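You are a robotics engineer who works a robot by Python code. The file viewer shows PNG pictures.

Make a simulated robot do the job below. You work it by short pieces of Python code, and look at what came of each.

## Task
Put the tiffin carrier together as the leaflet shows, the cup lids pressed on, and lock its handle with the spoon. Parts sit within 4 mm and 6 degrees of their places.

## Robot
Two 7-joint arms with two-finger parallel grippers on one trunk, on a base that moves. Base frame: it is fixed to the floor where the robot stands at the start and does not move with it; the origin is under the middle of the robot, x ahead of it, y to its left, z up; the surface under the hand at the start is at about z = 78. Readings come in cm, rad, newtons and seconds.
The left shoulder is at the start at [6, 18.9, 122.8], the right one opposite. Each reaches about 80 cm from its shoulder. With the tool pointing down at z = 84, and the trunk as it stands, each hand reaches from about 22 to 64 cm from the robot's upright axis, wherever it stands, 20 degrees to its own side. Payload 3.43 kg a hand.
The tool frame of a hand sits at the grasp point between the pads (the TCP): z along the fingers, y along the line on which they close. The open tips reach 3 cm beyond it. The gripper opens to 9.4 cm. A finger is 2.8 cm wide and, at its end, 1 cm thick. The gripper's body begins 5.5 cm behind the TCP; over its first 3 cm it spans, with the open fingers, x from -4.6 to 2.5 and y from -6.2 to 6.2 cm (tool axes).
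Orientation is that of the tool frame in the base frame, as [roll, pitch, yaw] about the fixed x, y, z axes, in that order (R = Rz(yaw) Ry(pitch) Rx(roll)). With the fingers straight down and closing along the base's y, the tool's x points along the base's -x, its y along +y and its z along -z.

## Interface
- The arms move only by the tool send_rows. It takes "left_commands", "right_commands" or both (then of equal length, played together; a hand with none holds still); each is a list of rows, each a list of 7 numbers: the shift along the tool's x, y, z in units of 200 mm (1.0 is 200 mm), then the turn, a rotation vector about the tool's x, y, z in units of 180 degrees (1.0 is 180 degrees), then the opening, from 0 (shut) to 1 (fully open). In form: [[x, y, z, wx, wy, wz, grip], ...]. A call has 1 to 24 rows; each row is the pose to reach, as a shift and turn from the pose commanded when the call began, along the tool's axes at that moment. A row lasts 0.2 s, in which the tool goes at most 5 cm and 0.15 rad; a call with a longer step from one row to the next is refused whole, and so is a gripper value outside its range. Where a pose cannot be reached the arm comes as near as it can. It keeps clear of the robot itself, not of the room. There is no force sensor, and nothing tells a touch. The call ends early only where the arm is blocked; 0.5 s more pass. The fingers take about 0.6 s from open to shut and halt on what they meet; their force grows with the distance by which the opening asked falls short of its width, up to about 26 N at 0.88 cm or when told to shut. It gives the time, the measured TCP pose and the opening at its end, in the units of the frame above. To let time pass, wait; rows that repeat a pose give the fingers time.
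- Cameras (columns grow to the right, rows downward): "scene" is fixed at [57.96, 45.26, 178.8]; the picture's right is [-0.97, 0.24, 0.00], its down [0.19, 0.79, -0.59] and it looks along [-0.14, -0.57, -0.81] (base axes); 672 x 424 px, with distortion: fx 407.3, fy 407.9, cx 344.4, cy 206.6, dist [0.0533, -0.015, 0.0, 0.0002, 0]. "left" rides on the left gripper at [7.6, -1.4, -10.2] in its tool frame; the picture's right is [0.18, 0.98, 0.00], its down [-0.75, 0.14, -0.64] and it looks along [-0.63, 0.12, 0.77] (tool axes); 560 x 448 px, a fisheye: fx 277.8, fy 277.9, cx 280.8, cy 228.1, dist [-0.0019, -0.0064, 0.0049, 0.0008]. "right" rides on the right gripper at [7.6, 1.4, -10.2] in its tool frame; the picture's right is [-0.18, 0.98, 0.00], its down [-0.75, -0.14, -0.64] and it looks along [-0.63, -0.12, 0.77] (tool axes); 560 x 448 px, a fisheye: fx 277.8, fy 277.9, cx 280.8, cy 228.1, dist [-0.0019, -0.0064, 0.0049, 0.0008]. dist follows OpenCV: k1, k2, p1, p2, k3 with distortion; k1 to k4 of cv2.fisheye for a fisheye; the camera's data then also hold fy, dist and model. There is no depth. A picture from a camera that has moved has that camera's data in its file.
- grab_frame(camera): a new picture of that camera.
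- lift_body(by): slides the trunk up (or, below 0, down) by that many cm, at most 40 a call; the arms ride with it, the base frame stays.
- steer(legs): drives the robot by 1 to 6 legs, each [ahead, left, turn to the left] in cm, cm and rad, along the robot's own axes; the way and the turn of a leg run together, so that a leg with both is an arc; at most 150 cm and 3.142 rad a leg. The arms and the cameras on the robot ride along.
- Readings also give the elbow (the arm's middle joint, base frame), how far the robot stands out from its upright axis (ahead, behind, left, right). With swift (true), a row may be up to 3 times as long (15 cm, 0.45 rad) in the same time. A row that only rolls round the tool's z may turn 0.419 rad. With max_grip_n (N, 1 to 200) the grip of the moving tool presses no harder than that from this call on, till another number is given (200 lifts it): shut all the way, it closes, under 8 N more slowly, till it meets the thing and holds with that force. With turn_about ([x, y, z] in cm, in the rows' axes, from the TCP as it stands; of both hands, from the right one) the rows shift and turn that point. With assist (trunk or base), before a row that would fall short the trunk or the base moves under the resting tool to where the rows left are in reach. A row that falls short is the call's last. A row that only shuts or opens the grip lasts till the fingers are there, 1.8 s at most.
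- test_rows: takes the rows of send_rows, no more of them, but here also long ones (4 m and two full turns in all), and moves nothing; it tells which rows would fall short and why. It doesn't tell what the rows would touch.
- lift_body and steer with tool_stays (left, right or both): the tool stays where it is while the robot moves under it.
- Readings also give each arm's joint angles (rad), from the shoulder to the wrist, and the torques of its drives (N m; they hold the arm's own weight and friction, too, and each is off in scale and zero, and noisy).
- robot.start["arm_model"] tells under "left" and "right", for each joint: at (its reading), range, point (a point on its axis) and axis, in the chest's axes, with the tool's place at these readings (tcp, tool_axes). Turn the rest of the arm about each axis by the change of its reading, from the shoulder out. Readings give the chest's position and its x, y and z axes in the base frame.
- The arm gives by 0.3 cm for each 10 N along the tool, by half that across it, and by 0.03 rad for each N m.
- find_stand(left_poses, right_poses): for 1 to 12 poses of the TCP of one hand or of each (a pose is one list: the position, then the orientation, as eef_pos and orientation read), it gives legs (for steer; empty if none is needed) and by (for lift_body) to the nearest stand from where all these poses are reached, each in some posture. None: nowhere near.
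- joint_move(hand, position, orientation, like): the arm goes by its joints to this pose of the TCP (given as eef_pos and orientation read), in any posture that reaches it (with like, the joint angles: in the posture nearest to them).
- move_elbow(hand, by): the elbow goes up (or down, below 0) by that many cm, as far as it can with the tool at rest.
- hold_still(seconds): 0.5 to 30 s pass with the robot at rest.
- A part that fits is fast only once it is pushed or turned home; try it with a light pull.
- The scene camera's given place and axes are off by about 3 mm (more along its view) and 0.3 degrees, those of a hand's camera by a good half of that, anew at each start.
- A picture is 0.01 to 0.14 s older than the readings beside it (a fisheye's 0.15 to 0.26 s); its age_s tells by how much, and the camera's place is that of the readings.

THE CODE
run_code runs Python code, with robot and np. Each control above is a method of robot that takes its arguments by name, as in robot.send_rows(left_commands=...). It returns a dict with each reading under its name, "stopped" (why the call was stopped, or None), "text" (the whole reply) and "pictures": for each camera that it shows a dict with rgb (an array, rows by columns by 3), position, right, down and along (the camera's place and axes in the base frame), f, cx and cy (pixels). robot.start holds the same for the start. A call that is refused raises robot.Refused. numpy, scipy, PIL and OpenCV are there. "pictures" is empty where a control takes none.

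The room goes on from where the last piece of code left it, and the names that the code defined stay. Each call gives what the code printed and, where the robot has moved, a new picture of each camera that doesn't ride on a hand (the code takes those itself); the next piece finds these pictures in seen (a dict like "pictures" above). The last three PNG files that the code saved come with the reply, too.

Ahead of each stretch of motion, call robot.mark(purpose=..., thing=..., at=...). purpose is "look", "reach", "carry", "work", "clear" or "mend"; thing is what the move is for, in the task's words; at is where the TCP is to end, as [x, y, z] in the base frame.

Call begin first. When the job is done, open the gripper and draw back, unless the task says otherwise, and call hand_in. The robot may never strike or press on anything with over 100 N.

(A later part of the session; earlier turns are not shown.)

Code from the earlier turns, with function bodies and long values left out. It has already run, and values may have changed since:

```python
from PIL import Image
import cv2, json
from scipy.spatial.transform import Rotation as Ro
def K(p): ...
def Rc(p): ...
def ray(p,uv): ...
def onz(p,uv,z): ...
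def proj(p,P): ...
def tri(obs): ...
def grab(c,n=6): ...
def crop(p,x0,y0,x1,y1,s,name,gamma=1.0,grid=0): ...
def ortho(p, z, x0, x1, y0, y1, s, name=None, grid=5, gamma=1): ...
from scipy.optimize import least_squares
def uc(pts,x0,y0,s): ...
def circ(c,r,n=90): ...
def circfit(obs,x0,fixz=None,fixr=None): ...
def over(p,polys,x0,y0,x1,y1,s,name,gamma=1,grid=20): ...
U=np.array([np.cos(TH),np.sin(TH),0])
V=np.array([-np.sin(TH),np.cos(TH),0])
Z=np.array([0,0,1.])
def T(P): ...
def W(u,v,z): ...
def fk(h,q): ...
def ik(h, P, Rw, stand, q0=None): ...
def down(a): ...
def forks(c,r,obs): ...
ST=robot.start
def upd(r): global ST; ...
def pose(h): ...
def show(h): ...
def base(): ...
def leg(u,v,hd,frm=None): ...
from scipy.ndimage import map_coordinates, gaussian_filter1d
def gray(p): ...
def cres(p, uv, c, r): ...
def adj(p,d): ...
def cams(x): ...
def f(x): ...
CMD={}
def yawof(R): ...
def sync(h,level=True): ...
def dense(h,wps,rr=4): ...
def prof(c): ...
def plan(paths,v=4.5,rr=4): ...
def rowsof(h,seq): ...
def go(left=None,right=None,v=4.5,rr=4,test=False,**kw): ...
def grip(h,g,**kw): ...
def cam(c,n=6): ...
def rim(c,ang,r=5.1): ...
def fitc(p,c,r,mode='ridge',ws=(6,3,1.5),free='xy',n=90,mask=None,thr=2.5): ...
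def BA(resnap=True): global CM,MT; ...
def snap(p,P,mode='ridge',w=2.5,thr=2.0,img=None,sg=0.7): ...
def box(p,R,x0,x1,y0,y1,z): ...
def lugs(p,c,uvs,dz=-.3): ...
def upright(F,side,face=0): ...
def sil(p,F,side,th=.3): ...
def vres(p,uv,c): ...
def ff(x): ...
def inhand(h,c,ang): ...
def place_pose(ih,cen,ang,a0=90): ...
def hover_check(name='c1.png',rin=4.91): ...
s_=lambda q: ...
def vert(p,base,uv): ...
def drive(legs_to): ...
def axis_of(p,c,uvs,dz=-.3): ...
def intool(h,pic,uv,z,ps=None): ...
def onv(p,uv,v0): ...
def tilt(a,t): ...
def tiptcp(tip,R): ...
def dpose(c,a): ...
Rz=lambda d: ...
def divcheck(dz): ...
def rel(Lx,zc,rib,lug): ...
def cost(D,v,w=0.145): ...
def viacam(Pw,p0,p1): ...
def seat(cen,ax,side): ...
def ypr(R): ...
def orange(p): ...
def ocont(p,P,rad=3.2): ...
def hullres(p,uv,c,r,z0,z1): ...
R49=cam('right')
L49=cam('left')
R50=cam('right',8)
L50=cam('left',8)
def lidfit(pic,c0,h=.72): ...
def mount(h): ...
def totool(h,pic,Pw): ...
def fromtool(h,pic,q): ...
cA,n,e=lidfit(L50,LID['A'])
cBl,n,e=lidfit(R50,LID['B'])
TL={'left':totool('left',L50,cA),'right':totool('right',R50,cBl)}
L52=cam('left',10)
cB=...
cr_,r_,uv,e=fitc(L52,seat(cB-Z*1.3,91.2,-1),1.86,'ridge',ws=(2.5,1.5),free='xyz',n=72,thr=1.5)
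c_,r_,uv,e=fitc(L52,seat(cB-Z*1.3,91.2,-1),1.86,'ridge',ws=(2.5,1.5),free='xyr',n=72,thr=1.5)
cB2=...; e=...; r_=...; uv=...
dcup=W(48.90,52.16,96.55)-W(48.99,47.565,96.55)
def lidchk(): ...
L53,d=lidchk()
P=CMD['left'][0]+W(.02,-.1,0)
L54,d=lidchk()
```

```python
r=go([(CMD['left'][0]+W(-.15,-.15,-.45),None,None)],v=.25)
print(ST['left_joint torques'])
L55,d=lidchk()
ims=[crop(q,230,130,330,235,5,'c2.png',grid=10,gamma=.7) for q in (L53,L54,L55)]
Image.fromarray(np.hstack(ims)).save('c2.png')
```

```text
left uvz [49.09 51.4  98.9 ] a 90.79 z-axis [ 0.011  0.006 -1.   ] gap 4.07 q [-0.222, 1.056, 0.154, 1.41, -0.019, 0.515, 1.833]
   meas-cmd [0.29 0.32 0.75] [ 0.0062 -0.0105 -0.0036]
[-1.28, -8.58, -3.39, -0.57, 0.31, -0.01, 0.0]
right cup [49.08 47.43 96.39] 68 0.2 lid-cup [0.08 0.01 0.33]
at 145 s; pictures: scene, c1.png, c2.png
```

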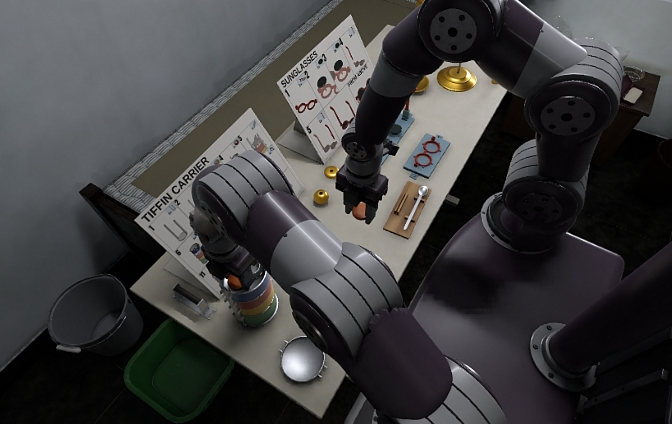

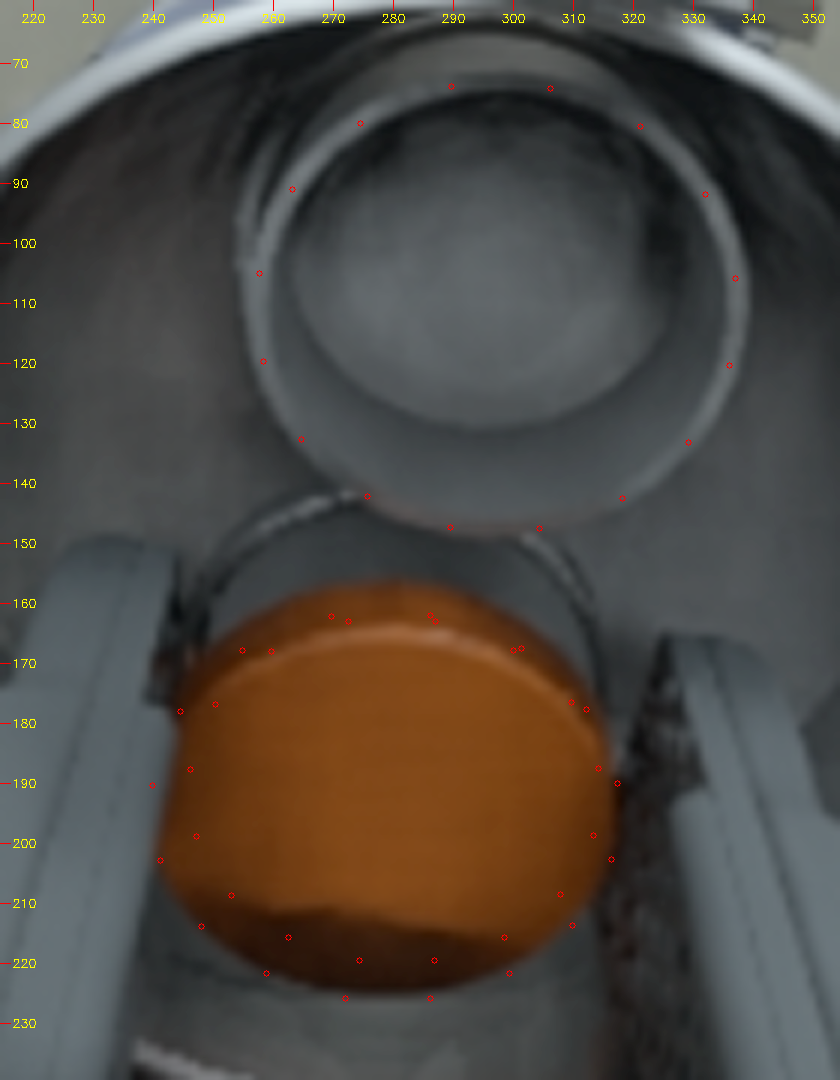

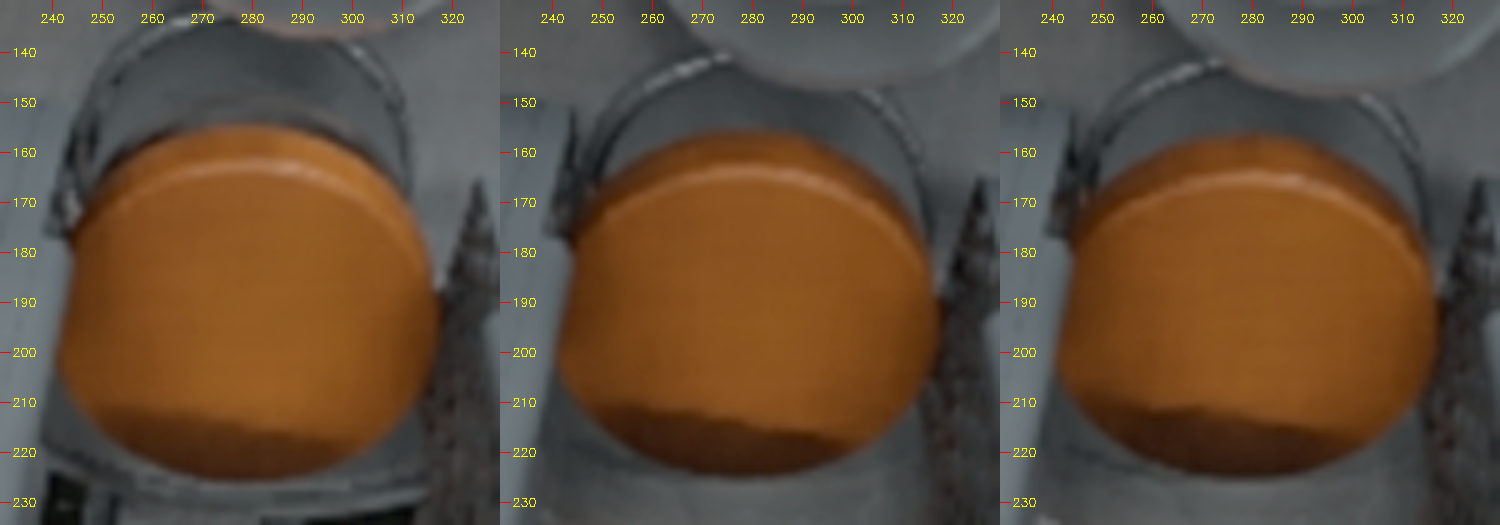

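```python
r=go([(CMD['left'][0]+W(.05,.1,.8),None,None)],v=.8)
L56,d=lidchk()
grip('left',.51)
L57=cam('left',10)
ims=[crop(q,230,130,330,235,5,'c2.png',grid=10,gamma=.7) for q in (L53,L56,L57)]
Image.fromarray(np.hstack(ims)).save('c2.png')
```

```text
left uvz [49.13 51.35 99.09] a 90.68 z-axis [ 0.001  0.002 -1.   ] gap 4.06 q [-0.218, 1.049, 0.155, 1.415, -0.005, 0.52, 1.817]
   meas-cmd [0.28 0.17 0.14] [ 0.002  -0.0006 -0.0055]
right cup [49.11 47.43 96.42] 68 0.2 lid-cup [0.07 0.02 0.38]
left uvz [49.08 51.37 99.11] a 90.68 z-axis [-0.001  0.002 -1.   ] gap 4.82 q [-0.218, 1.047, 0.155, 1.417, -0.005, 0.52, 1.817]
at 147 s; pictures: scene, c1.png, c2.png
```

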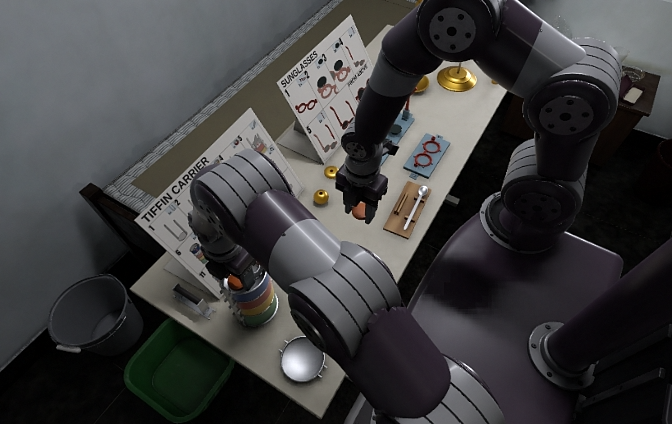

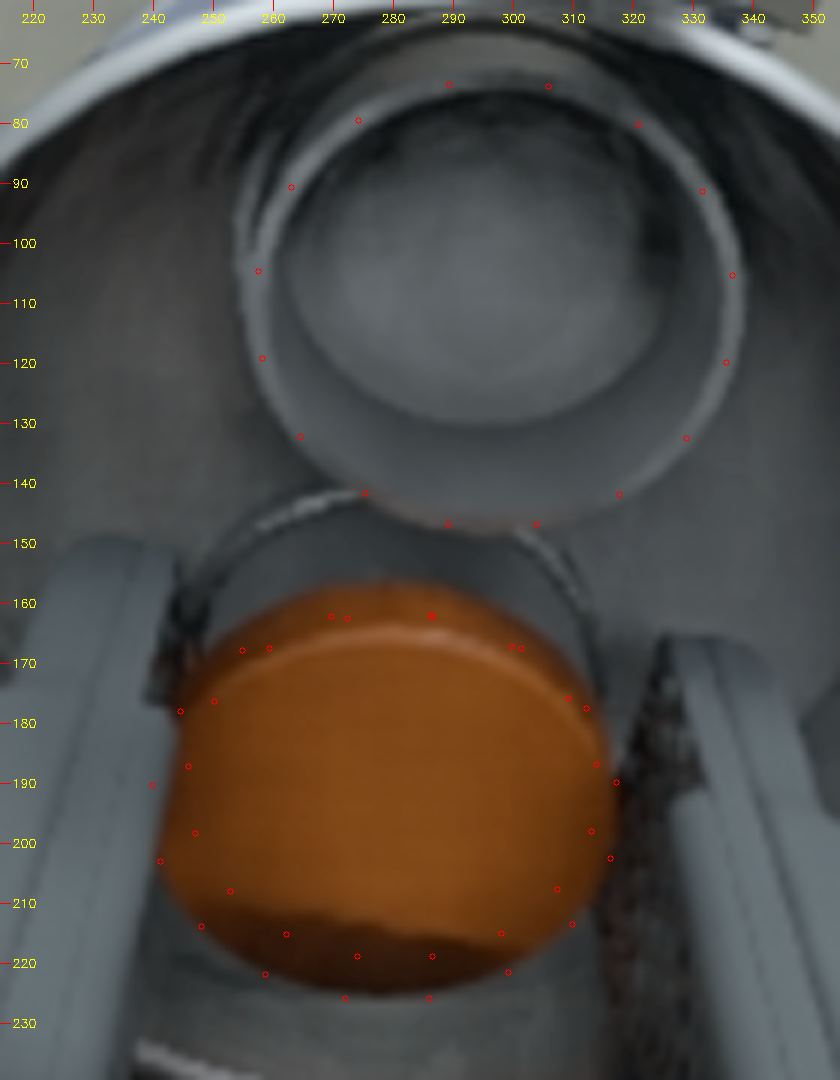

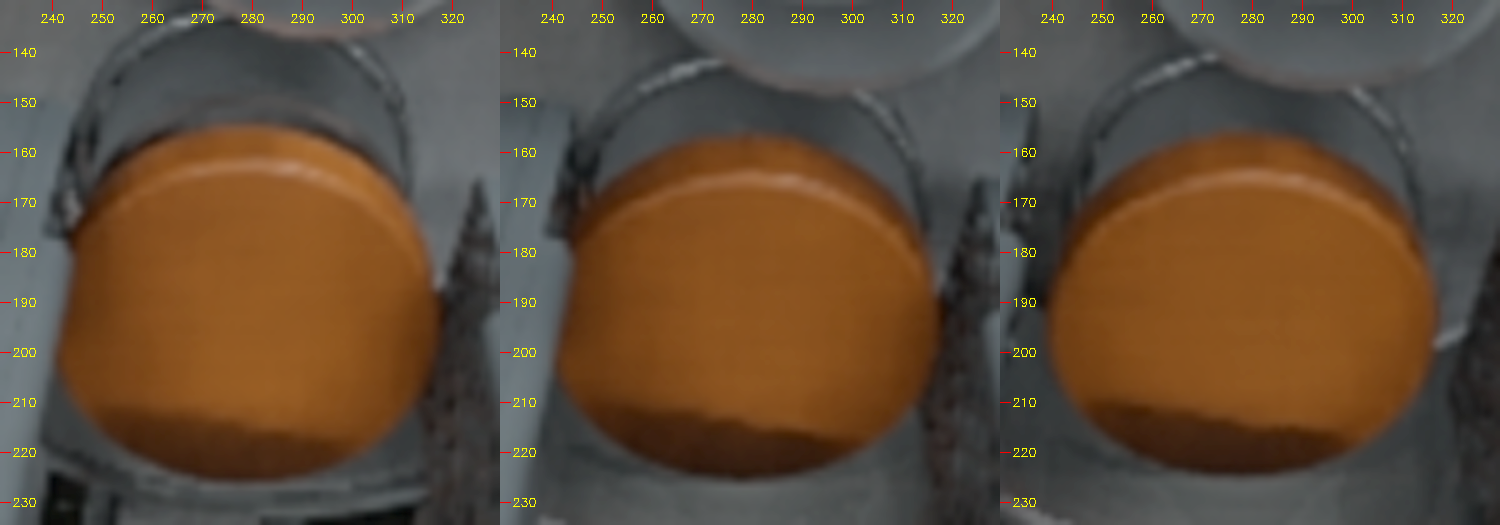

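```python
def chan(p): 
    a=p['rgb'].astype(float); return a[...,0]-a[...,2]
def lidedge(p,c,r=2.1,h=.7):
    pts=np.vstack([proj(p,circ(c,r,72)),proj(p,circ(c-Z*h,r,72))]); q=pts.mean(0); o=chan(p); H=cv2.convexHull(pts.astype(np.float32)); out=[]
    for a in np.linspace(0,2*np.pi,90,endpoint=False):
        d=np.array([np.cos(a),np.sin(a)]); s0=max(s for s in np.arange(10,60,.5) if cv2.pointPolygonTest(H,tuple(map(float,q+s*d)),False)>0)
        s=np.arange(s0-7,s0+7,.1); v=map_coordinates(o,[q[1]+s*d[1],q[0]+s*d[0]],order=1); g=-gaussian_filter1d(v,9,order=1); i=g[20:-20].argmax()+20
        out.append(q+s[i]*d)
    return np.array(out)
def cyl(c,tu,tv,r,h,n=90):
    Rt=Ro.from_rotvec(np.radians(tu)*U+np.radians(tv)*V).as_matrix(); k=circ([0,0,0],r,n)
    return c+k@Rt.T, c+(k-Z*h)@Rt.T
def cylres(p,uv,c,tu,tv,r,h):
    a,b=cyl(c,tu,tv,r,h); H=cv2.convexHull(np.vstack([proj(p,a),proj(p,b)]).astype(np.float32))
    return np.array([cv2.pointPolygonTest(H,(float(x),float(y)),True) for x,y in uv])
def jacfit(f,x0,st):
    def J(x): return np.array([(f(x+np.eye(len(x))[i]*st[i])-f(x-np.eye(len(x))[i]*st[i]))/(2*st[i]) for i in range(len(x))]).T
    return least_squares(f,x0,jac=J,loss='cauchy',f_scale=.3)
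for nm,pic,c0 in [('L49',L49,W(56.38,-23.26,79.15)),('R49',R49,W(30.31,-55.19,79.15)),('L50',L50,cA),('R50',R50,cBl)]:
    uv=lidedge(pic,c0)
    for r0 in (2.08,2.15):
        s=jacfit(lambda x:cylres(pic,uv,x[:3],0,0,r0,x[3]),np.r_[c0,.7],[.02]*4); print(nm,r0,T(s.x[:3]),'h',s.x[3].round(2),np.median(np.abs(s.fun)).round(2))
for nm,pic in [('L53',L53),('L57',L57)]:
    c0=fromtool('left',pic,TL['left']); uv=lidedge(pic,c0)
    cr_,r_,_,e=fitc(pic,W(49.08,47.5,96.4),1.857,'ridge',ws=(5,2.5,1.5),free='xyz',n=72,thr=1.5)
    s=jacfit(lambda x:cylres(pic,uv,x[:3],0,0,2.08,x[3]),np.r_[c0,.7],[.02]*4); print(nm,T(s.x[:3]-cr_-dcup),'h',s.x[3].round(2),np.median(np.abs(s.fun)).round(2))
    s=jacfit(lambda x:cylres(pic,uv,x[:3],x[3],0,2.08,.7),np.r_[c0,0],[.02]*3+[.3]); print(nm,T(s.x[:3]-cr_-dcup),'tilt',s.x[3].round(2),np.median(np.abs(s.fun)).round(2))
S57=cam('scene',16); crop(S57,205,240,280,310,12,'c1.png',gamma=.7)
```

```text
L49 2.08 [ 56.36 -23.28  79.13] h 0.59 0.1
L49 2.15 [ 56.63 -23.22  78.55] h 0.61 0.1
R49 2.08 [ 30.31 -55.2   79.12] h 0.31 0.1
R49 2.15 [ 30.53 -55.24  78.54] h 0.32 0.1
L50 2.08 [ 56.37 -23.62  79.18] h 0.72 0.19
L50 2.15 [ 56.64 -23.57  78.76] h 0.74 0.19
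R50 2.08 [ 30.33 -55.29  78.99] h 0.77 0.29
R50 2.15 [ 30.57 -55.34  78.57] h 0.79 0.29
L53 [-0.02  0.21  1.48] h 0.83 0.14
L53 [-0.01  0.14  1.53] tilt 1.2 0.13
L57 [0.04 0.05 0.27] h 0.47 0.32
L57 [0.03 0.14 0.27] tilt -3.82 0.23
at 147 s; pictures: c1.png
```

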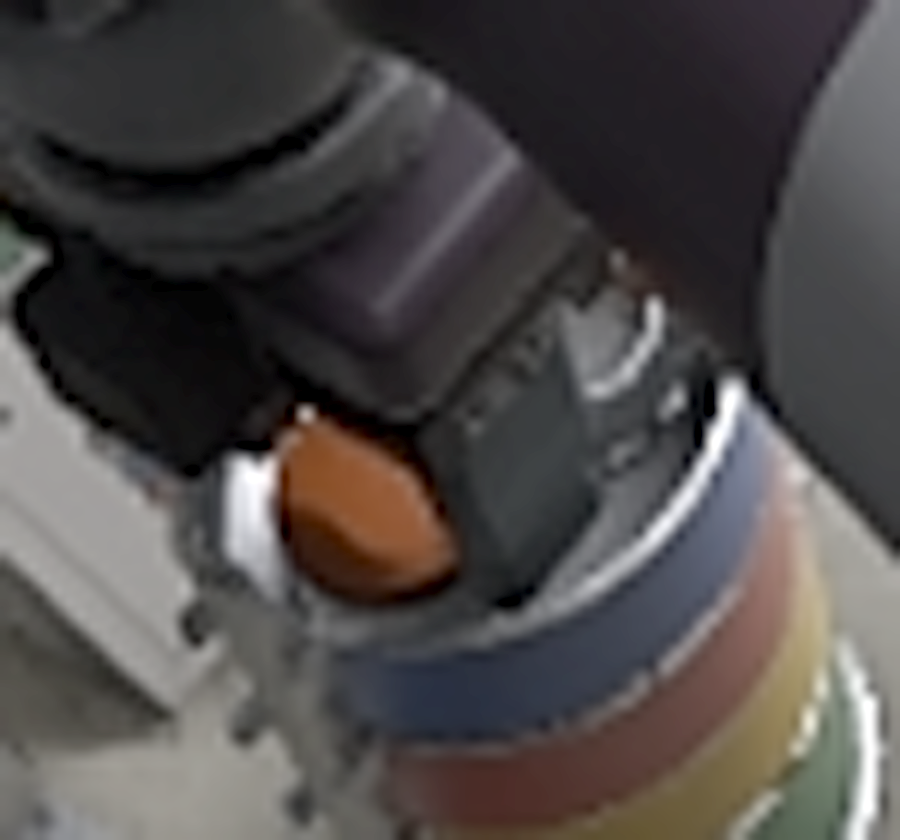

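```python
robot.mark(purpose='work',thing='first cup lid',at=W(49.05,51.9,99.6).tolist())
p,R=pose('left'); P0=CMD['left'][0].copy(); print(T(P0))
Pp=P0+W(0,.55,0)
r=go([(P0+Z*1.9,None,.51,0),(Pp+Z*2.0,None,0,0)],v=1.2,max_grip_n=200)
L58=cam('left',10)
cr_,r_,_,e=fitc(L58,W(49.08,47.5,96.4),1.857,'ridge',ws=(5,2.5,1.5),free='xyz',n=72,thr=1.5); print(T(cr_),e,'tips-cup',T(fromtool('left',L58,[0,.05,3])-cr_-dcup))
crop(L58,215,70,355,240,6,'c1.png',grid=10,gamma=.8); print(ST['left_joint torques'])
```

```text
[48.85 51.18 98.95]
left uvz [ 49.03  51.91 101.05] a 91.14 z-axis [ 0.005 -0.003 -1.   ] gap 0.0 q [-0.204, 0.991, 0.157, 1.457, 0.003, 0.531, 1.801]
   meas-cmd [0.18 0.18 0.1 ] [-0.0029 -0.0046  0.0025]
[48.99 47.51 96.46] 0.1 tips-cup [-0.12 -0.24  1.52]
[0.45, -15.48, -9.43, -3.47, -0.04, 0.19, -0.03]
at 148 s; pictures: scene, c1.png
```

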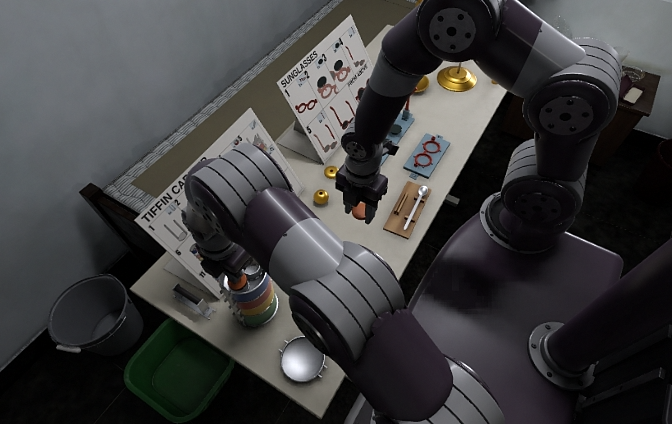

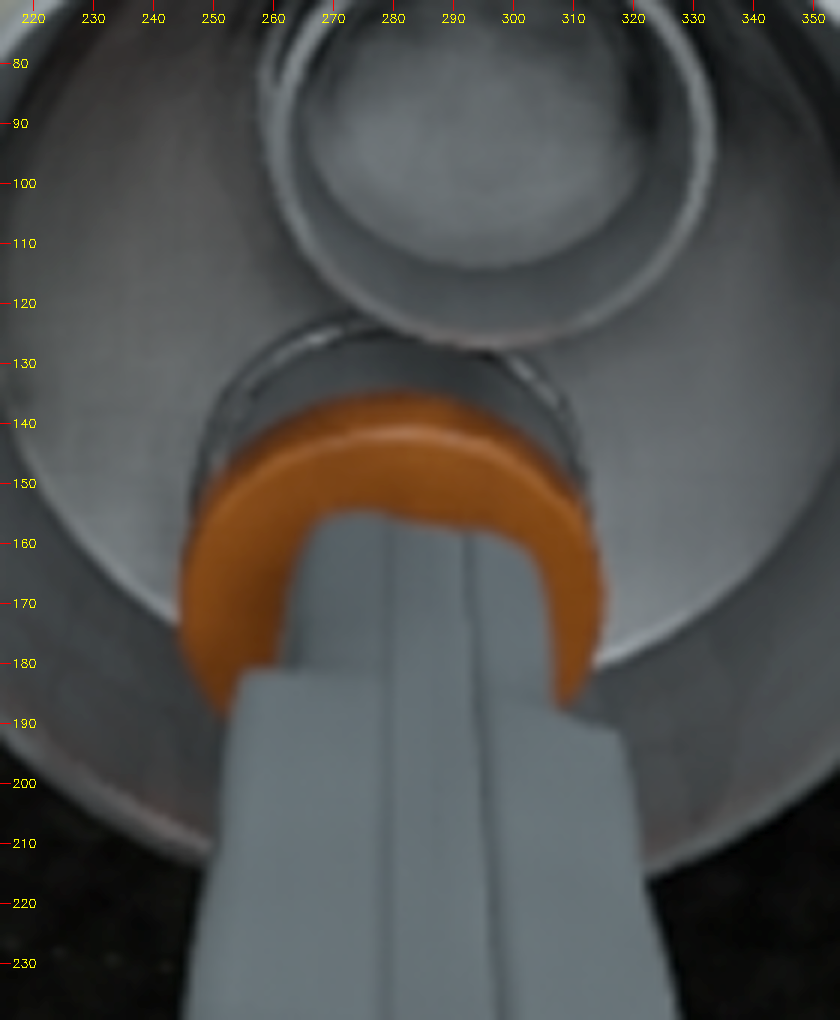

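```python
r=go([(CMD['left'][0]+W(-.03,0,-2.35),None,None)],v=.7)
print(ST['left_joint torques'])
L59=cam('left',10)
cr_,r_,_,e=fitc(L59,W(49.08,47.5,96.4),1.857,'ridge',ws=(5,2.5,1.5),free='xyz',n=72,thr=1.5); print(T(cr_),e,'tips-cup',T(fromtool('left',L59,[0,.05,3])-cr_-dcup))
a=crop(L57,225,110,335,235,6,'c1.png',grid=10,gamma=.7);b=crop(L59,225,110,335,235,6,'c1.png',grid=10,gamma=.7)
Image.fromarray(np.hstack([a,b])).save('c1.png')
```

```text
left uvz [48.98 51.79 99.55] a 91.03 z-axis [ 0.011 -0.001 -1.   ] gap 0.0 q [-0.206, 1.033, 0.162, 1.424, -0.002, 0.515, 1.808]
   meas-cmd [0.16 0.07 0.95] [-0.0008 -0.0106  0.0005]
[-0.21, -5.62, -2.64, -0.88, 0.03, -0.43, 0.01]
[49.16 47.53 96.44] 0.18 tips-cup [-0.24 -0.21  0.19]
at 149 s; pictures: scene, c1.png
```

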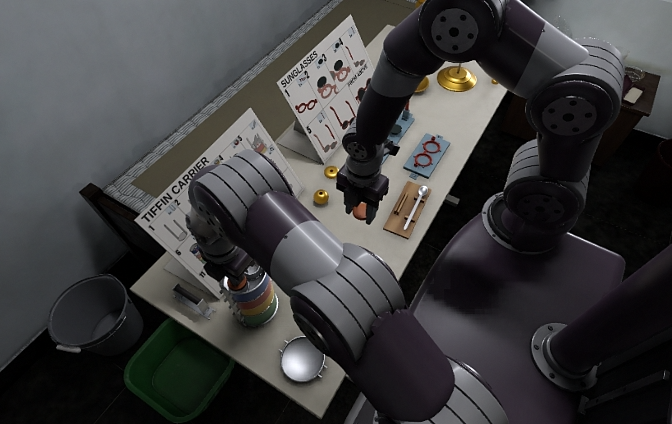

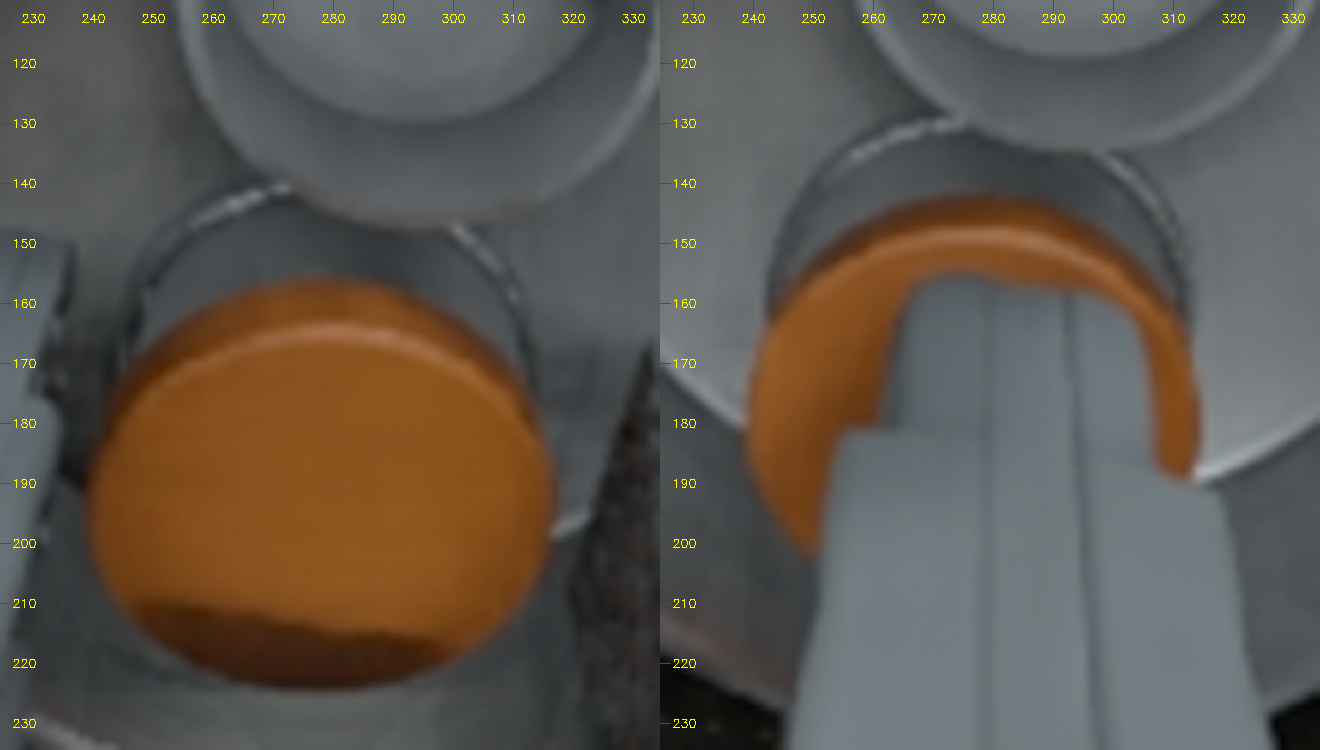

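```python
robot.mark(purpose='clear',thing='first cup lid',at=W(31,59,90).tolist())
r=go([(CMD['left'][0]+Z*2.5,None,0,0),(W(48.3,51.3,105),None,.55)],v=3)
L60=cam('left',12)
cr_,r_,_,e=fitc(L60,W(49.08,47.5,96.4),1.857,'ridge',ws=(5,2.5,1.5),free='xyz',n=72,thr=1.5)
c0=cr_+dcup+Z*.25; uv=lidedge(L60,c0)
s=jacfit(lambda x:cylres(L60,uv,x[:3],x[3],0,2.1,.7),np.r_[c0,0],[.02]*3+[.3]); print(T(s.x[:3]-cr_-dcup),'tilt',s.x[3].round(2),np.median(np.abs(s.fun)).round(2))
over(L60,[[q] for q in circ(c0,2.1,25)],205,50,335,190,8,'c1.png',grid=10,gamma=.7)
```

```text
left uvz [ 48.37  51.42 105.08] a 91.2 z-axis [ 0.001  0.    -1.   ] gap 5.11 q [-0.218, 0.885, 0.152, 1.517, 0.0, 0.586, 1.817]
   meas-cmd [0.07 0.12 0.08] [ 0.     -0.0006  0.0035]
[ 0.08  0.42 -0.26] tilt -5.42 0.13
at 151 s; pictures: scene, c1.png
```

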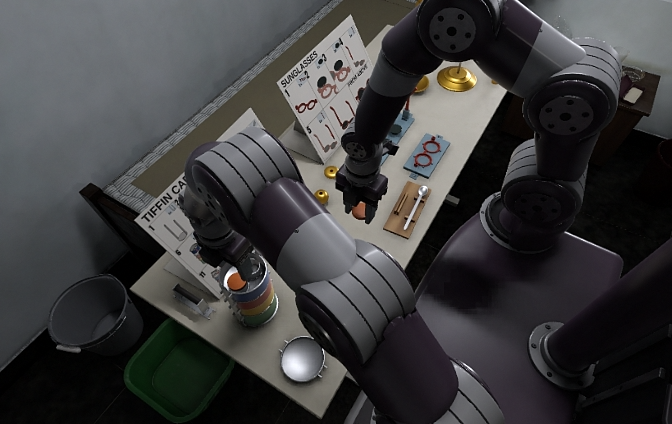

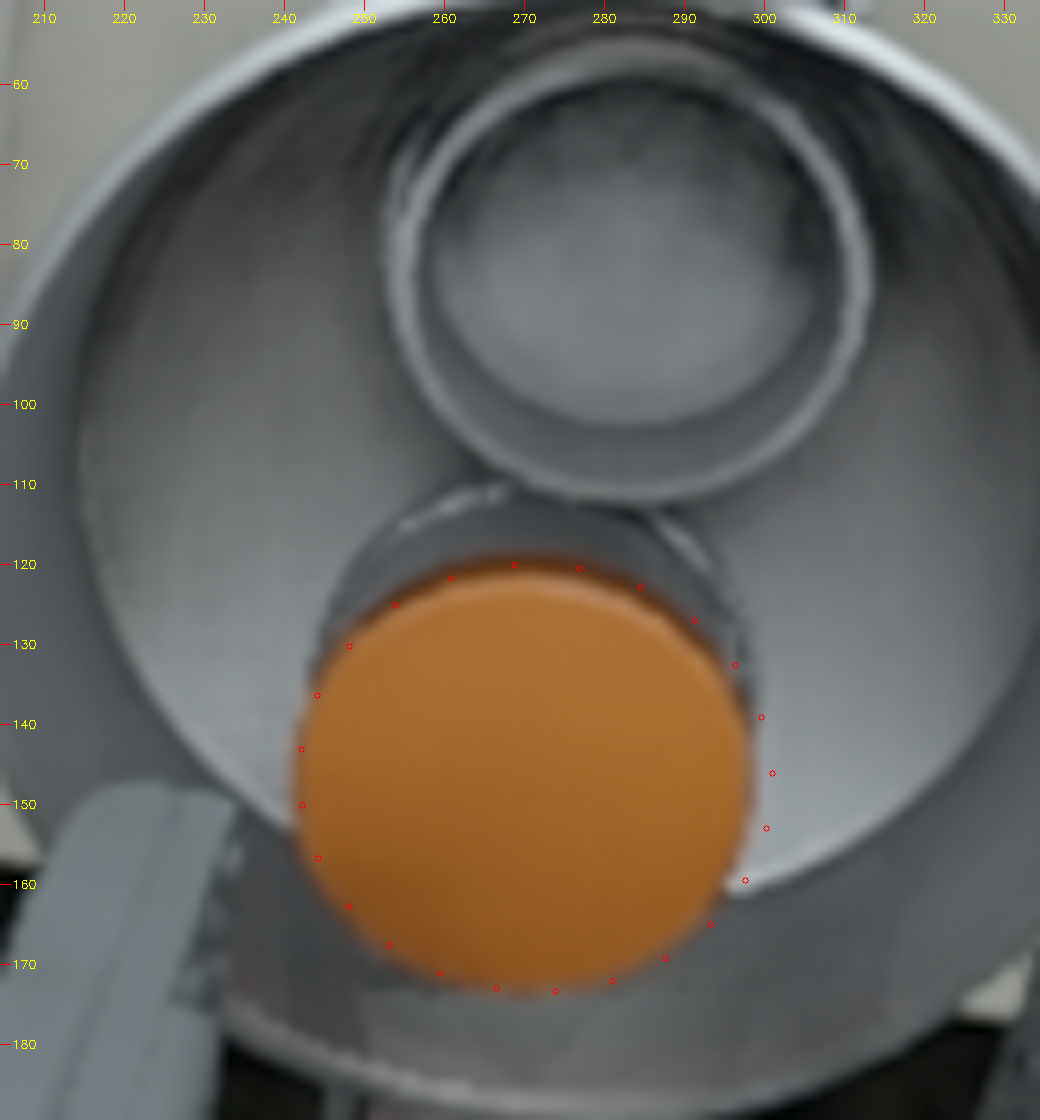

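```python
g=rim((31.0,54.35),91.3,4.95)
Lp=[(W(39,56,105),down(65),None,5),(W(32,59,95),down(15),None,4),(W(*g,85.3),down(1.3),.3)]
go(Lp,test=True)
robot.mark(purpose='reach',thing='tiffin lid',at=W(*g,81.5).tolist())
r=go(Lp)
Rr=down(91); P=seat(W(49.02,49.9,96.35+.8+2.7),91.2,-1)-Rr@TL['right']; print(T(P))
sync('right',False)
Rp=[(W(42,47.3,106),Rr,None,5),(W(*T(P)[:2],104.8),None,None,2),(P,None,None)]
go(None,Rp,test=True)
robot.mark(purpose='carry',thing='second cup lid',at=W(*T(P)[:2],99).tolist())
r=go(None,Rp,v=4)
R61=cam('right',12)
cB,r_,uv,e=fitc(R61,W(49.0,49.85,97.65),4.91,'up',ws=(5,3,1.5),free='xyz',n=180,mask=lambda uv:((uv[:,1]<175)&((uv[:,0]<245)|(uv[:,0]>300)))); print('blue',T(cB),len(uv),e)
cl=fromtool('right',R61,TL['right']); print('lid top',T(cl))
over(R61,[[q] for q in circ(seat(cB-Z*1.3,91.2,-1),1.86,17)]+[[q] for q in circ(cl,2.08,17)],205,90,375,260,6,'c1.png',grid=10,gamma=.7)
L61=cam('left',8); crop(L61,110,30,350,240,5,'c2.png',grid=10,gamma=.8)
```

```text
13 every row is in reach
left uvz [30.94 59.34 85.45] a 1.06 z-axis [ 0.005 -0.001 -1.   ] gap 2.78 q [-0.08, 1.009, 0.744, 1.567, -0.007, -0.183, 0.115]
   meas-cmd [0.05 0.05 0.15] [-0.0015 -0.005  -0.0042]
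[ 49.03  48.09 102.1 ]
8 every row is in reach
right uvz [ 49.    48.05 102.02] a 91.03 z-axis [ 0.003 -0.003 -1.   ] gap 4.01 q [-0.496, 1.0, 0.374, 0.977, -0.005, 0.787, -1.096]
   meas-cmd [-0.04 -0.04 -0.08] [-0.003  -0.0026  0.0005]
blue [48.93 49.64 97.84] 51 0.13
lid top [48.95 47.54 99.78]
at 157 s; pictures: scene, c1.png, c2.png
```

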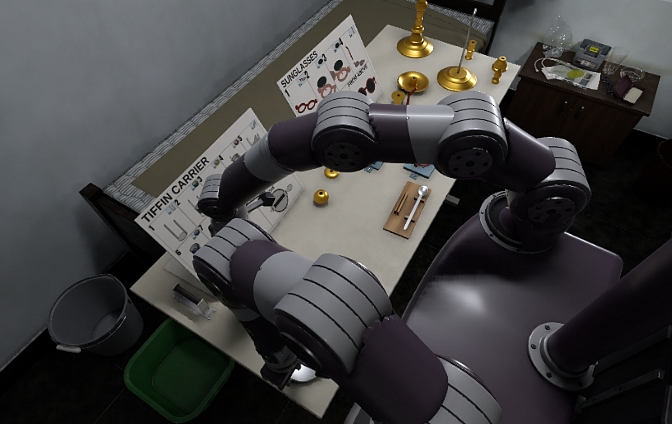

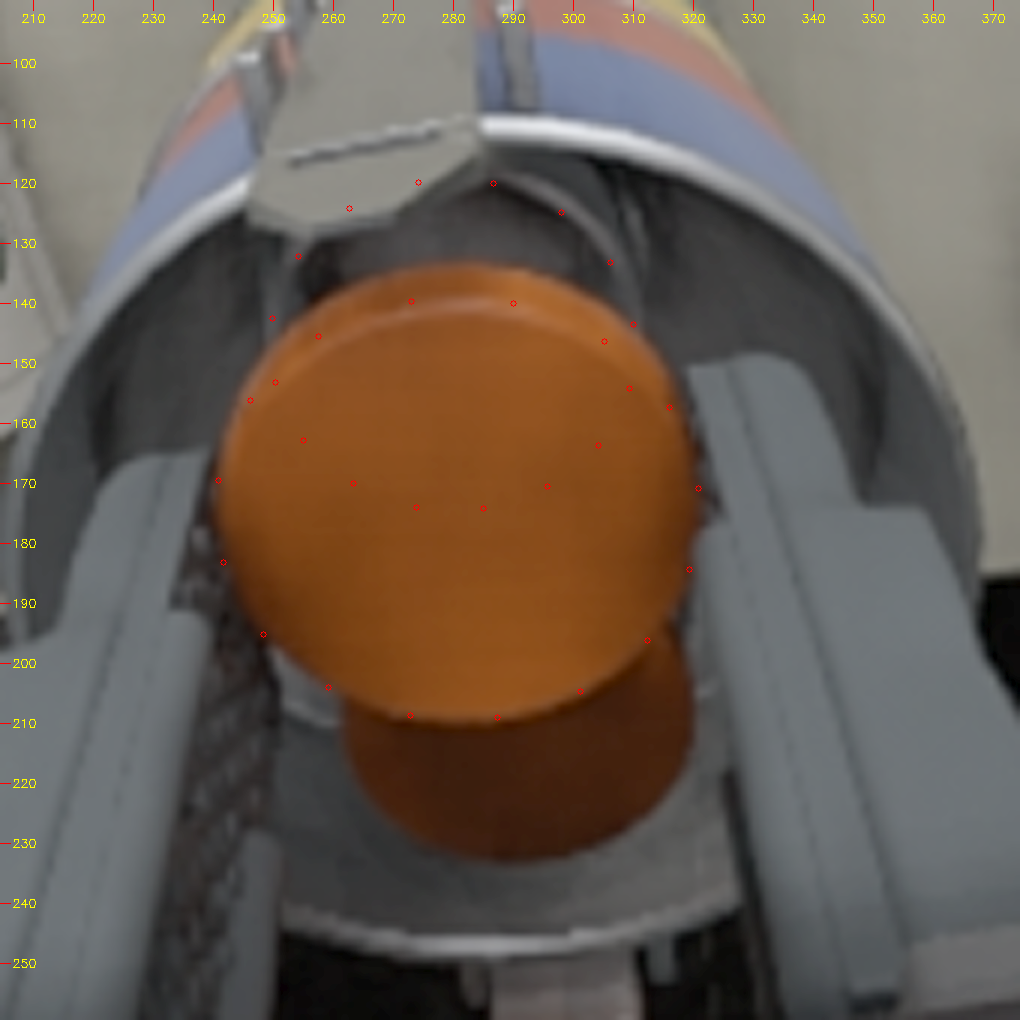

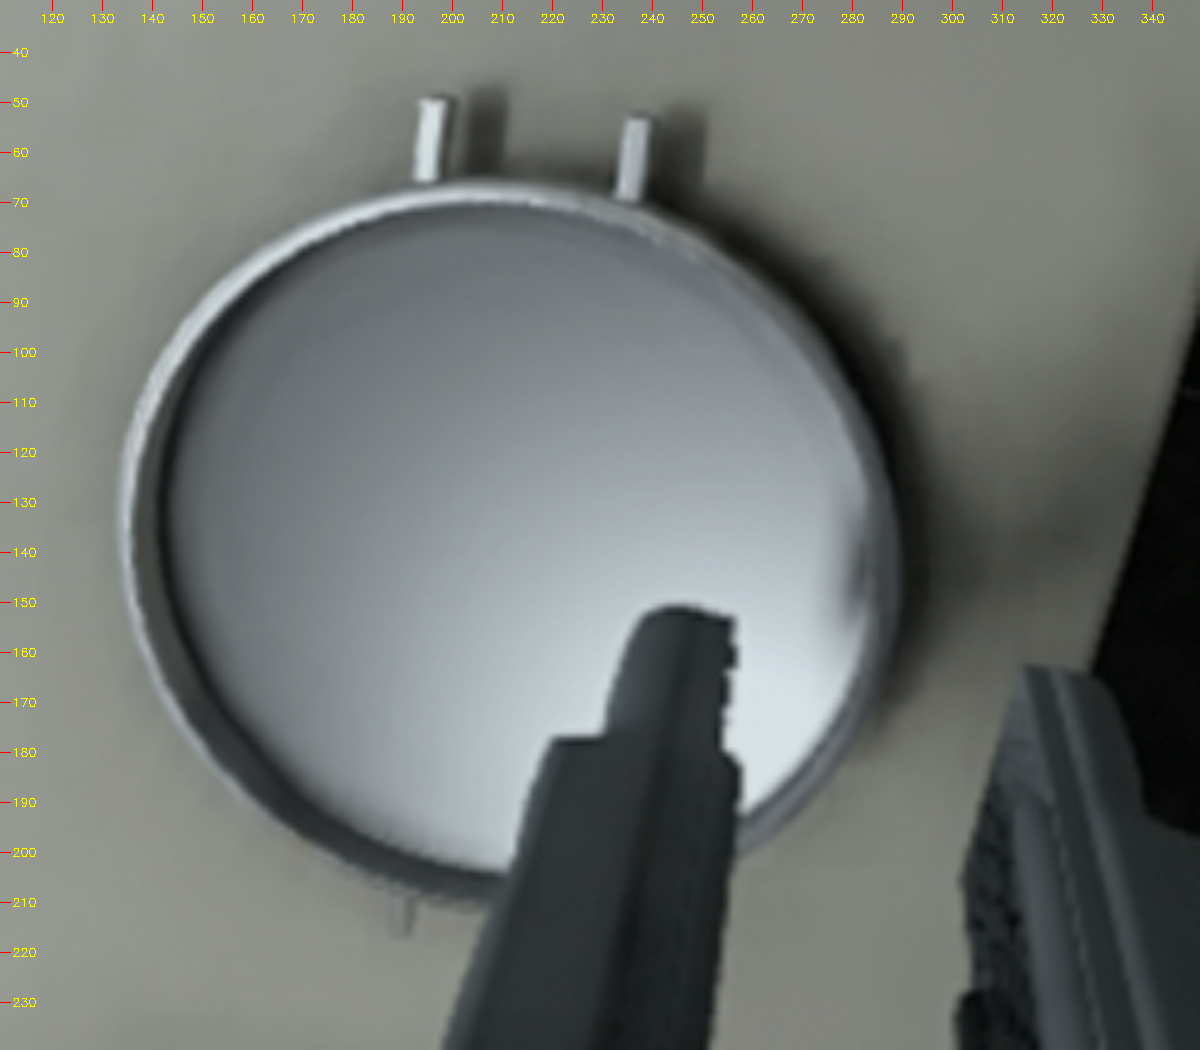

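```python
c0=cB+W(.02,-2.39,-1.3)
cc,r_,uv,e=fitc(R61,c0,1.86,'ridge',ws=(2,1.5),free='xy',n=144,thr=1.0,mask=lambda uv:((uv[:,0]>287)&(uv[:,1]<140))|((uv[:,0]<256)&(uv[:,1]>130)&(uv[:,1]<146))); print('cup',T(cc),len(uv),e,T(c0))
dc2=(cc+c0)/2-cB; d=cB+dc2-cl; print(T(d)); d[2]=0
P=CMD['right'][0]+d
r=go(None,[(P-Z*.7,None,None,.3),(P-Z*2.05,None,None)],v=1)
def lidchk2():
    Rx=cam('right',12)
    cB,r_,uv,e=fitc(Rx,W(49.0,49.7,97.75),4.91,'up',ws=(6,3,1.5),free='xyz',n=180,mask=lambda uv:((uv[:,1]<185)&((uv[:,0]<235)|(uv[:,0]>300))))
    cl=fromtool('right',Rx,TL['right']); print('blue',T(cB),len(uv),e,'lid-cup',T(cl-cB-dc2))
    over(Rx,[circ(cB,4.91)]+[[q] for q in circ(cl,2.08,17)],195,100,385,270,6,'c1.png',grid=10,gamma=.7); return Rx,cl-cB-dc2
R62,d=lidchk2()
```

```text
cup [48.94 47.22 96.54] 39 0.1 [48.95 47.25 96.54]
[-0.01 -0.31 -3.24]
right uvz [ 49.11  47.67 100.01] a 91.03 z-axis [ 0.002 -0.003 -1.   ] gap 4.01 q [-0.489, 1.051, 0.377, 0.951, -0.005, 0.761, -1.105]
   meas-cmd [ 0.08 -0.12 -0.04] [-0.003  -0.0016  0.0005]
blue [48.91 49.69 97.66] 42 0.13 lid-cup [ 0.08 -0.15  1.27]
at 158 s; pictures: scene, c1.png
```

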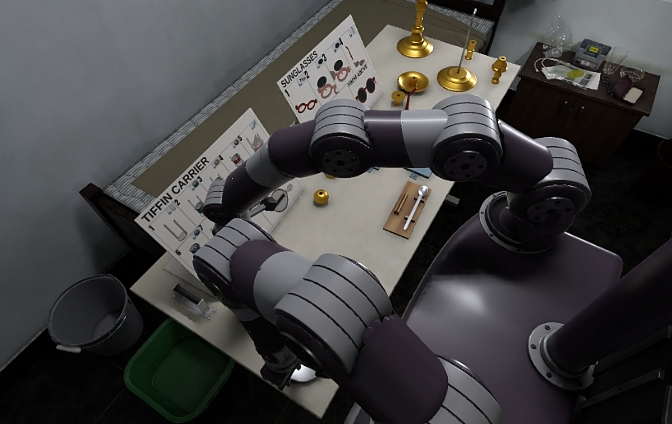

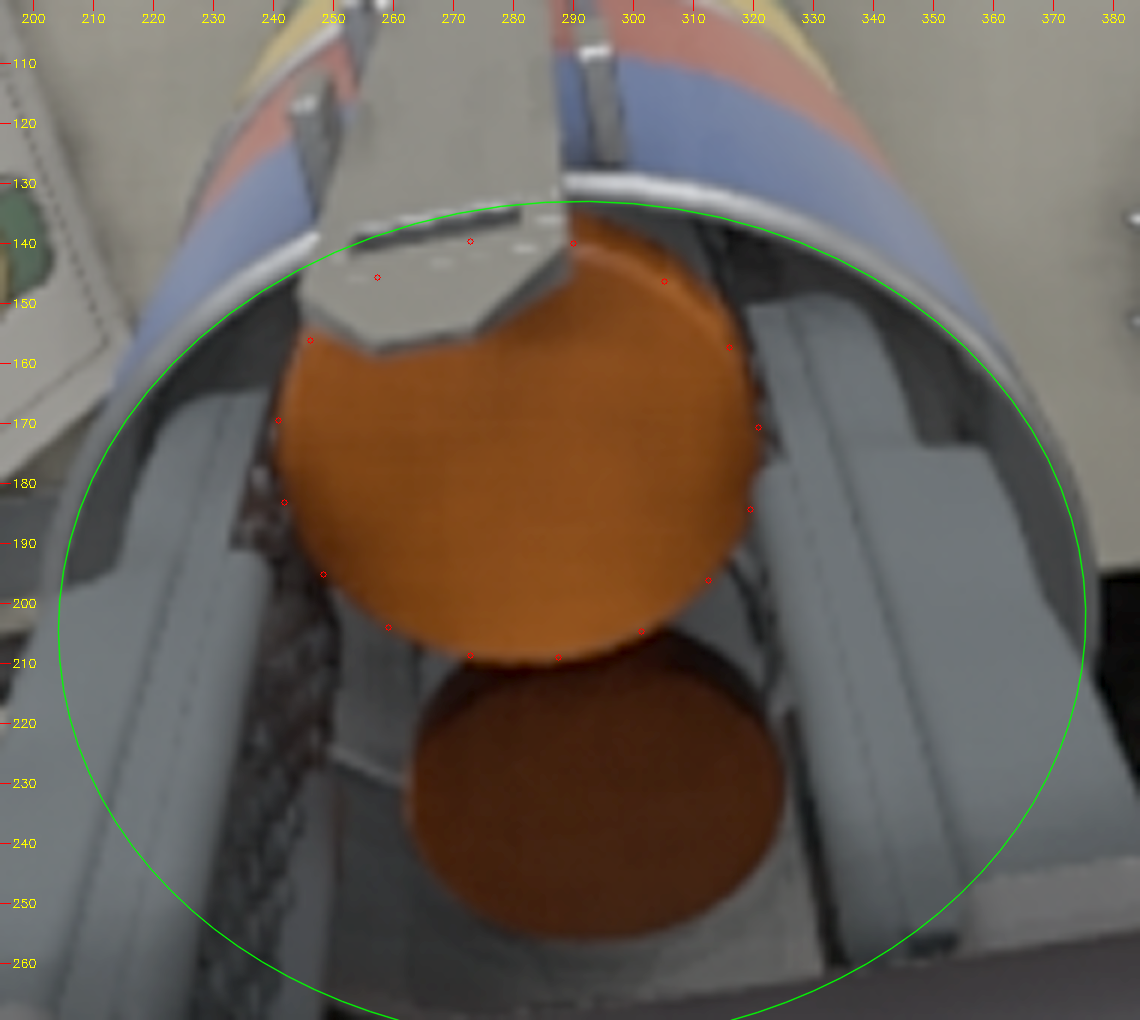

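```python
robot.mark(purpose='work',thing='second cup lid',at=W(49,47.8,98.9).tolist())
P=CMD['right'][0]+W(-.07,.13,0)
r=go(None,[(P-Z*.3,None,None,.1),(P-Z*1.55,None,None)],v=.45)
print(ST['right_joint torques'])
R63,d=lidchk2()
ims=[crop(q,230,125,330,220,6,'c2.png',grid=10,gamma=.7) for q in (R62,R63)]
Image.fromarray(np.hstack(ims)).save('c2.png')
```

```text
right uvz [48.97 47.68 98.77] a 90.91 z-axis [ 0.001 -0.008 -1.   ] gap 4.01 q [-0.49, 1.091, 0.368, 0.923, -0.007, 0.761, -1.1]
   meas-cmd [ 0.01 -0.24  0.27] [-0.008  -0.0007 -0.0015]
[1.0, -11.18, -6.56, -2.81, -0.12, -0.36, -0.04]
blue [48.95 49.63 97.88] 37 0.11 lid-cup [0.05 0.01 0.05]
at 159 s; pictures: scene, c1.png, c2.png
```

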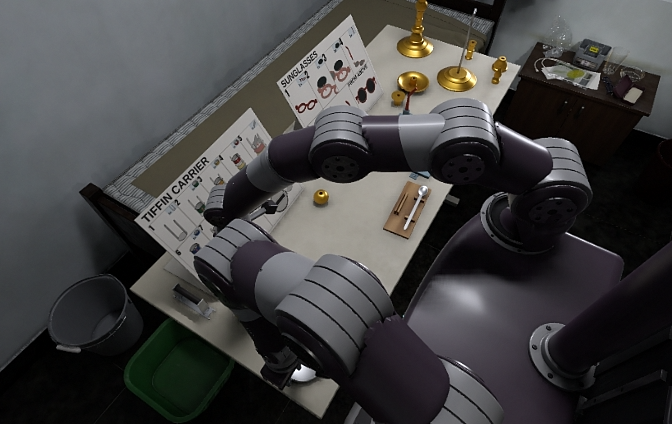

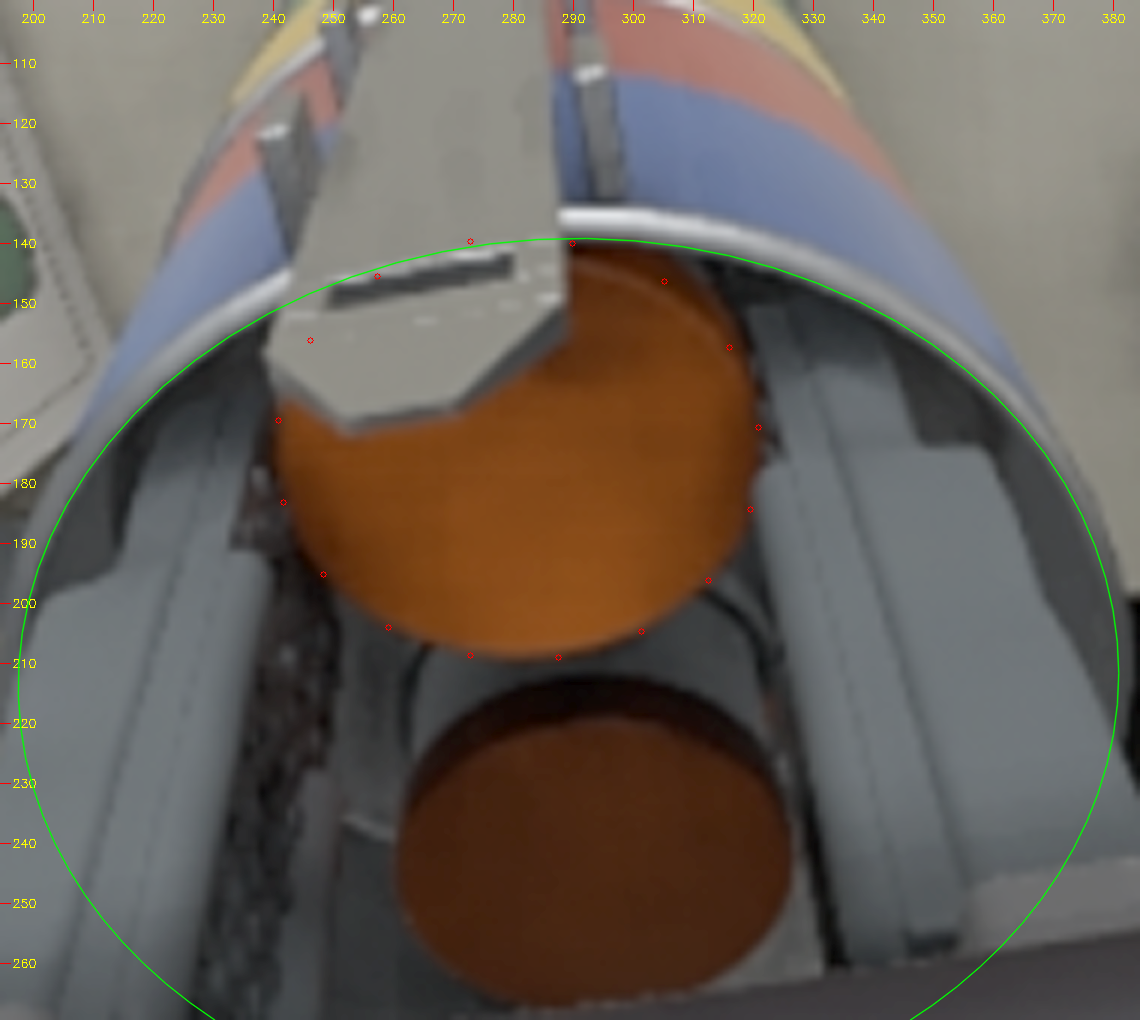

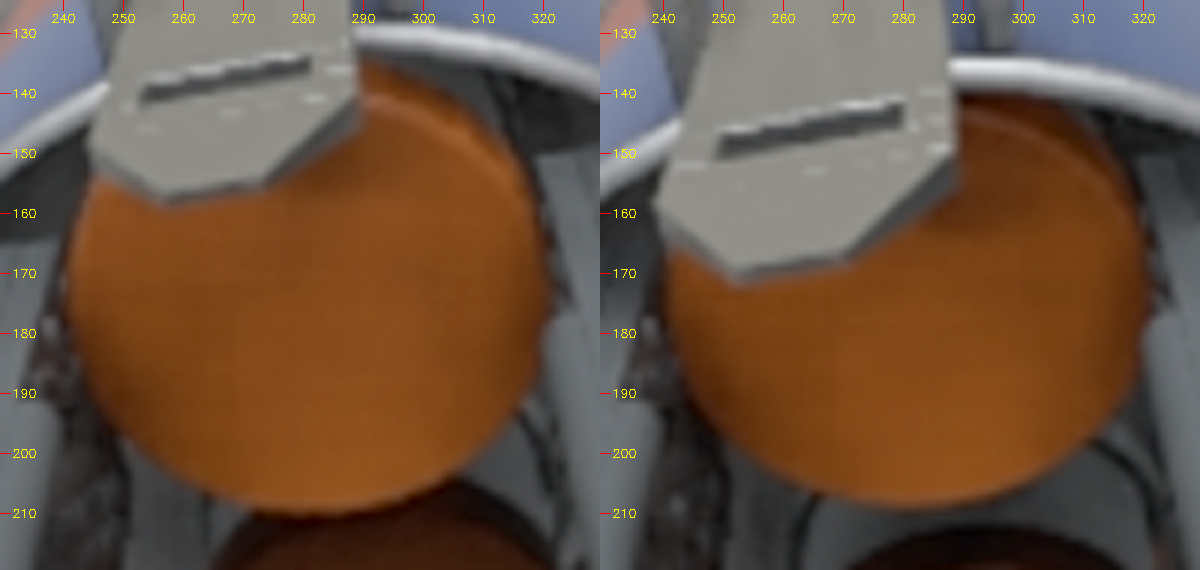

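```python
r=go(None,[(CMD['right'][0]+W(0,0,.3),None,None)],v=.8)
grip('right',.505,max_grip_n=200)
P0=CMD['right'][0].copy(); Pp=P0+W(0,-.65,0)
r=go(None,[(P0+Z*1.9,None,.505,0),(Pp+Z*2.0,None,0,0)],v=1.2)
R64=cam('right',10)
cB,r_,uv,e=fitc(R64,W(49.0,49.7,97.75),4.91,'up',ws=(6,3,1.5),free='xyz',n=180,mask=lambda uv:((uv[:,1]<185)&((uv[:,0]<240)|(uv[:,0]>300))))
d=T(fromtool('right',R64,[0,-.03,3])-cB-dc2); print('tips-cup',d,e)
if abs(d[0])<.35 and -.55<d[1]<.1 and 1<d[2]<1.9:
    r=go(None,[(CMD['right'][0]+W(0,0,-(d[2]-.2)-1.15),None,None)],v=.7)
    print(ST['right_joint torques'])
    R65=cam('right',10)
    cB,r_,uv,e=fitc(R65,W(49.0,49.7,97.75),4.91,'up',ws=(6,3,1.5),free='xyz',n=180,mask=lambda uv:((uv[:,1]<185)&((uv[:,0]<235)|(uv[:,0]>300))))
    print('tips-cup',T(fromtool('right',R65,[0,-.03,3])-cB-dc2),e)
    ims=[crop(q,215,110,355,280,5,'c2.png',grid=10,gamma=.7) for q in (R64,R65)]
    Image.fromarray(np.hstack(ims)).save('c2.png')
```

```text
right uvz [49.01 47.67 98.8 ] a 90.86 z-axis [ 0.002 -0.007 -1.   ] gap 4.02 q [-0.49, 1.084, 0.372, 0.929, -0.009, 0.756, -1.1]
   meas-cmd [ 0.05 -0.24 -0.  ] [-0.007  -0.0017 -0.0025]
right uvz [49.06 47.7  98.53] a 90.91 z-axis [-0.003  0.002 -1.   ] gap 4.75 q [-0.489, 1.089, 0.374, 0.929, 0.003, 0.752, -1.112]
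right uvz [ 49.07  47.23 100.62] a 90.91 z-axis [-0.003  0.004 -1.   ] gap 4.01 q [-0.476, 1.019, 0.386, 0.976, 0.005, 0.759, -1.124]
   meas-cmd [ 0.11 -0.03 -0.18] [ 0.004   0.0027 -0.0015]
tips-cup [0.09 0.1  1.12] 0.09
at 162 s; pictures: scene
```

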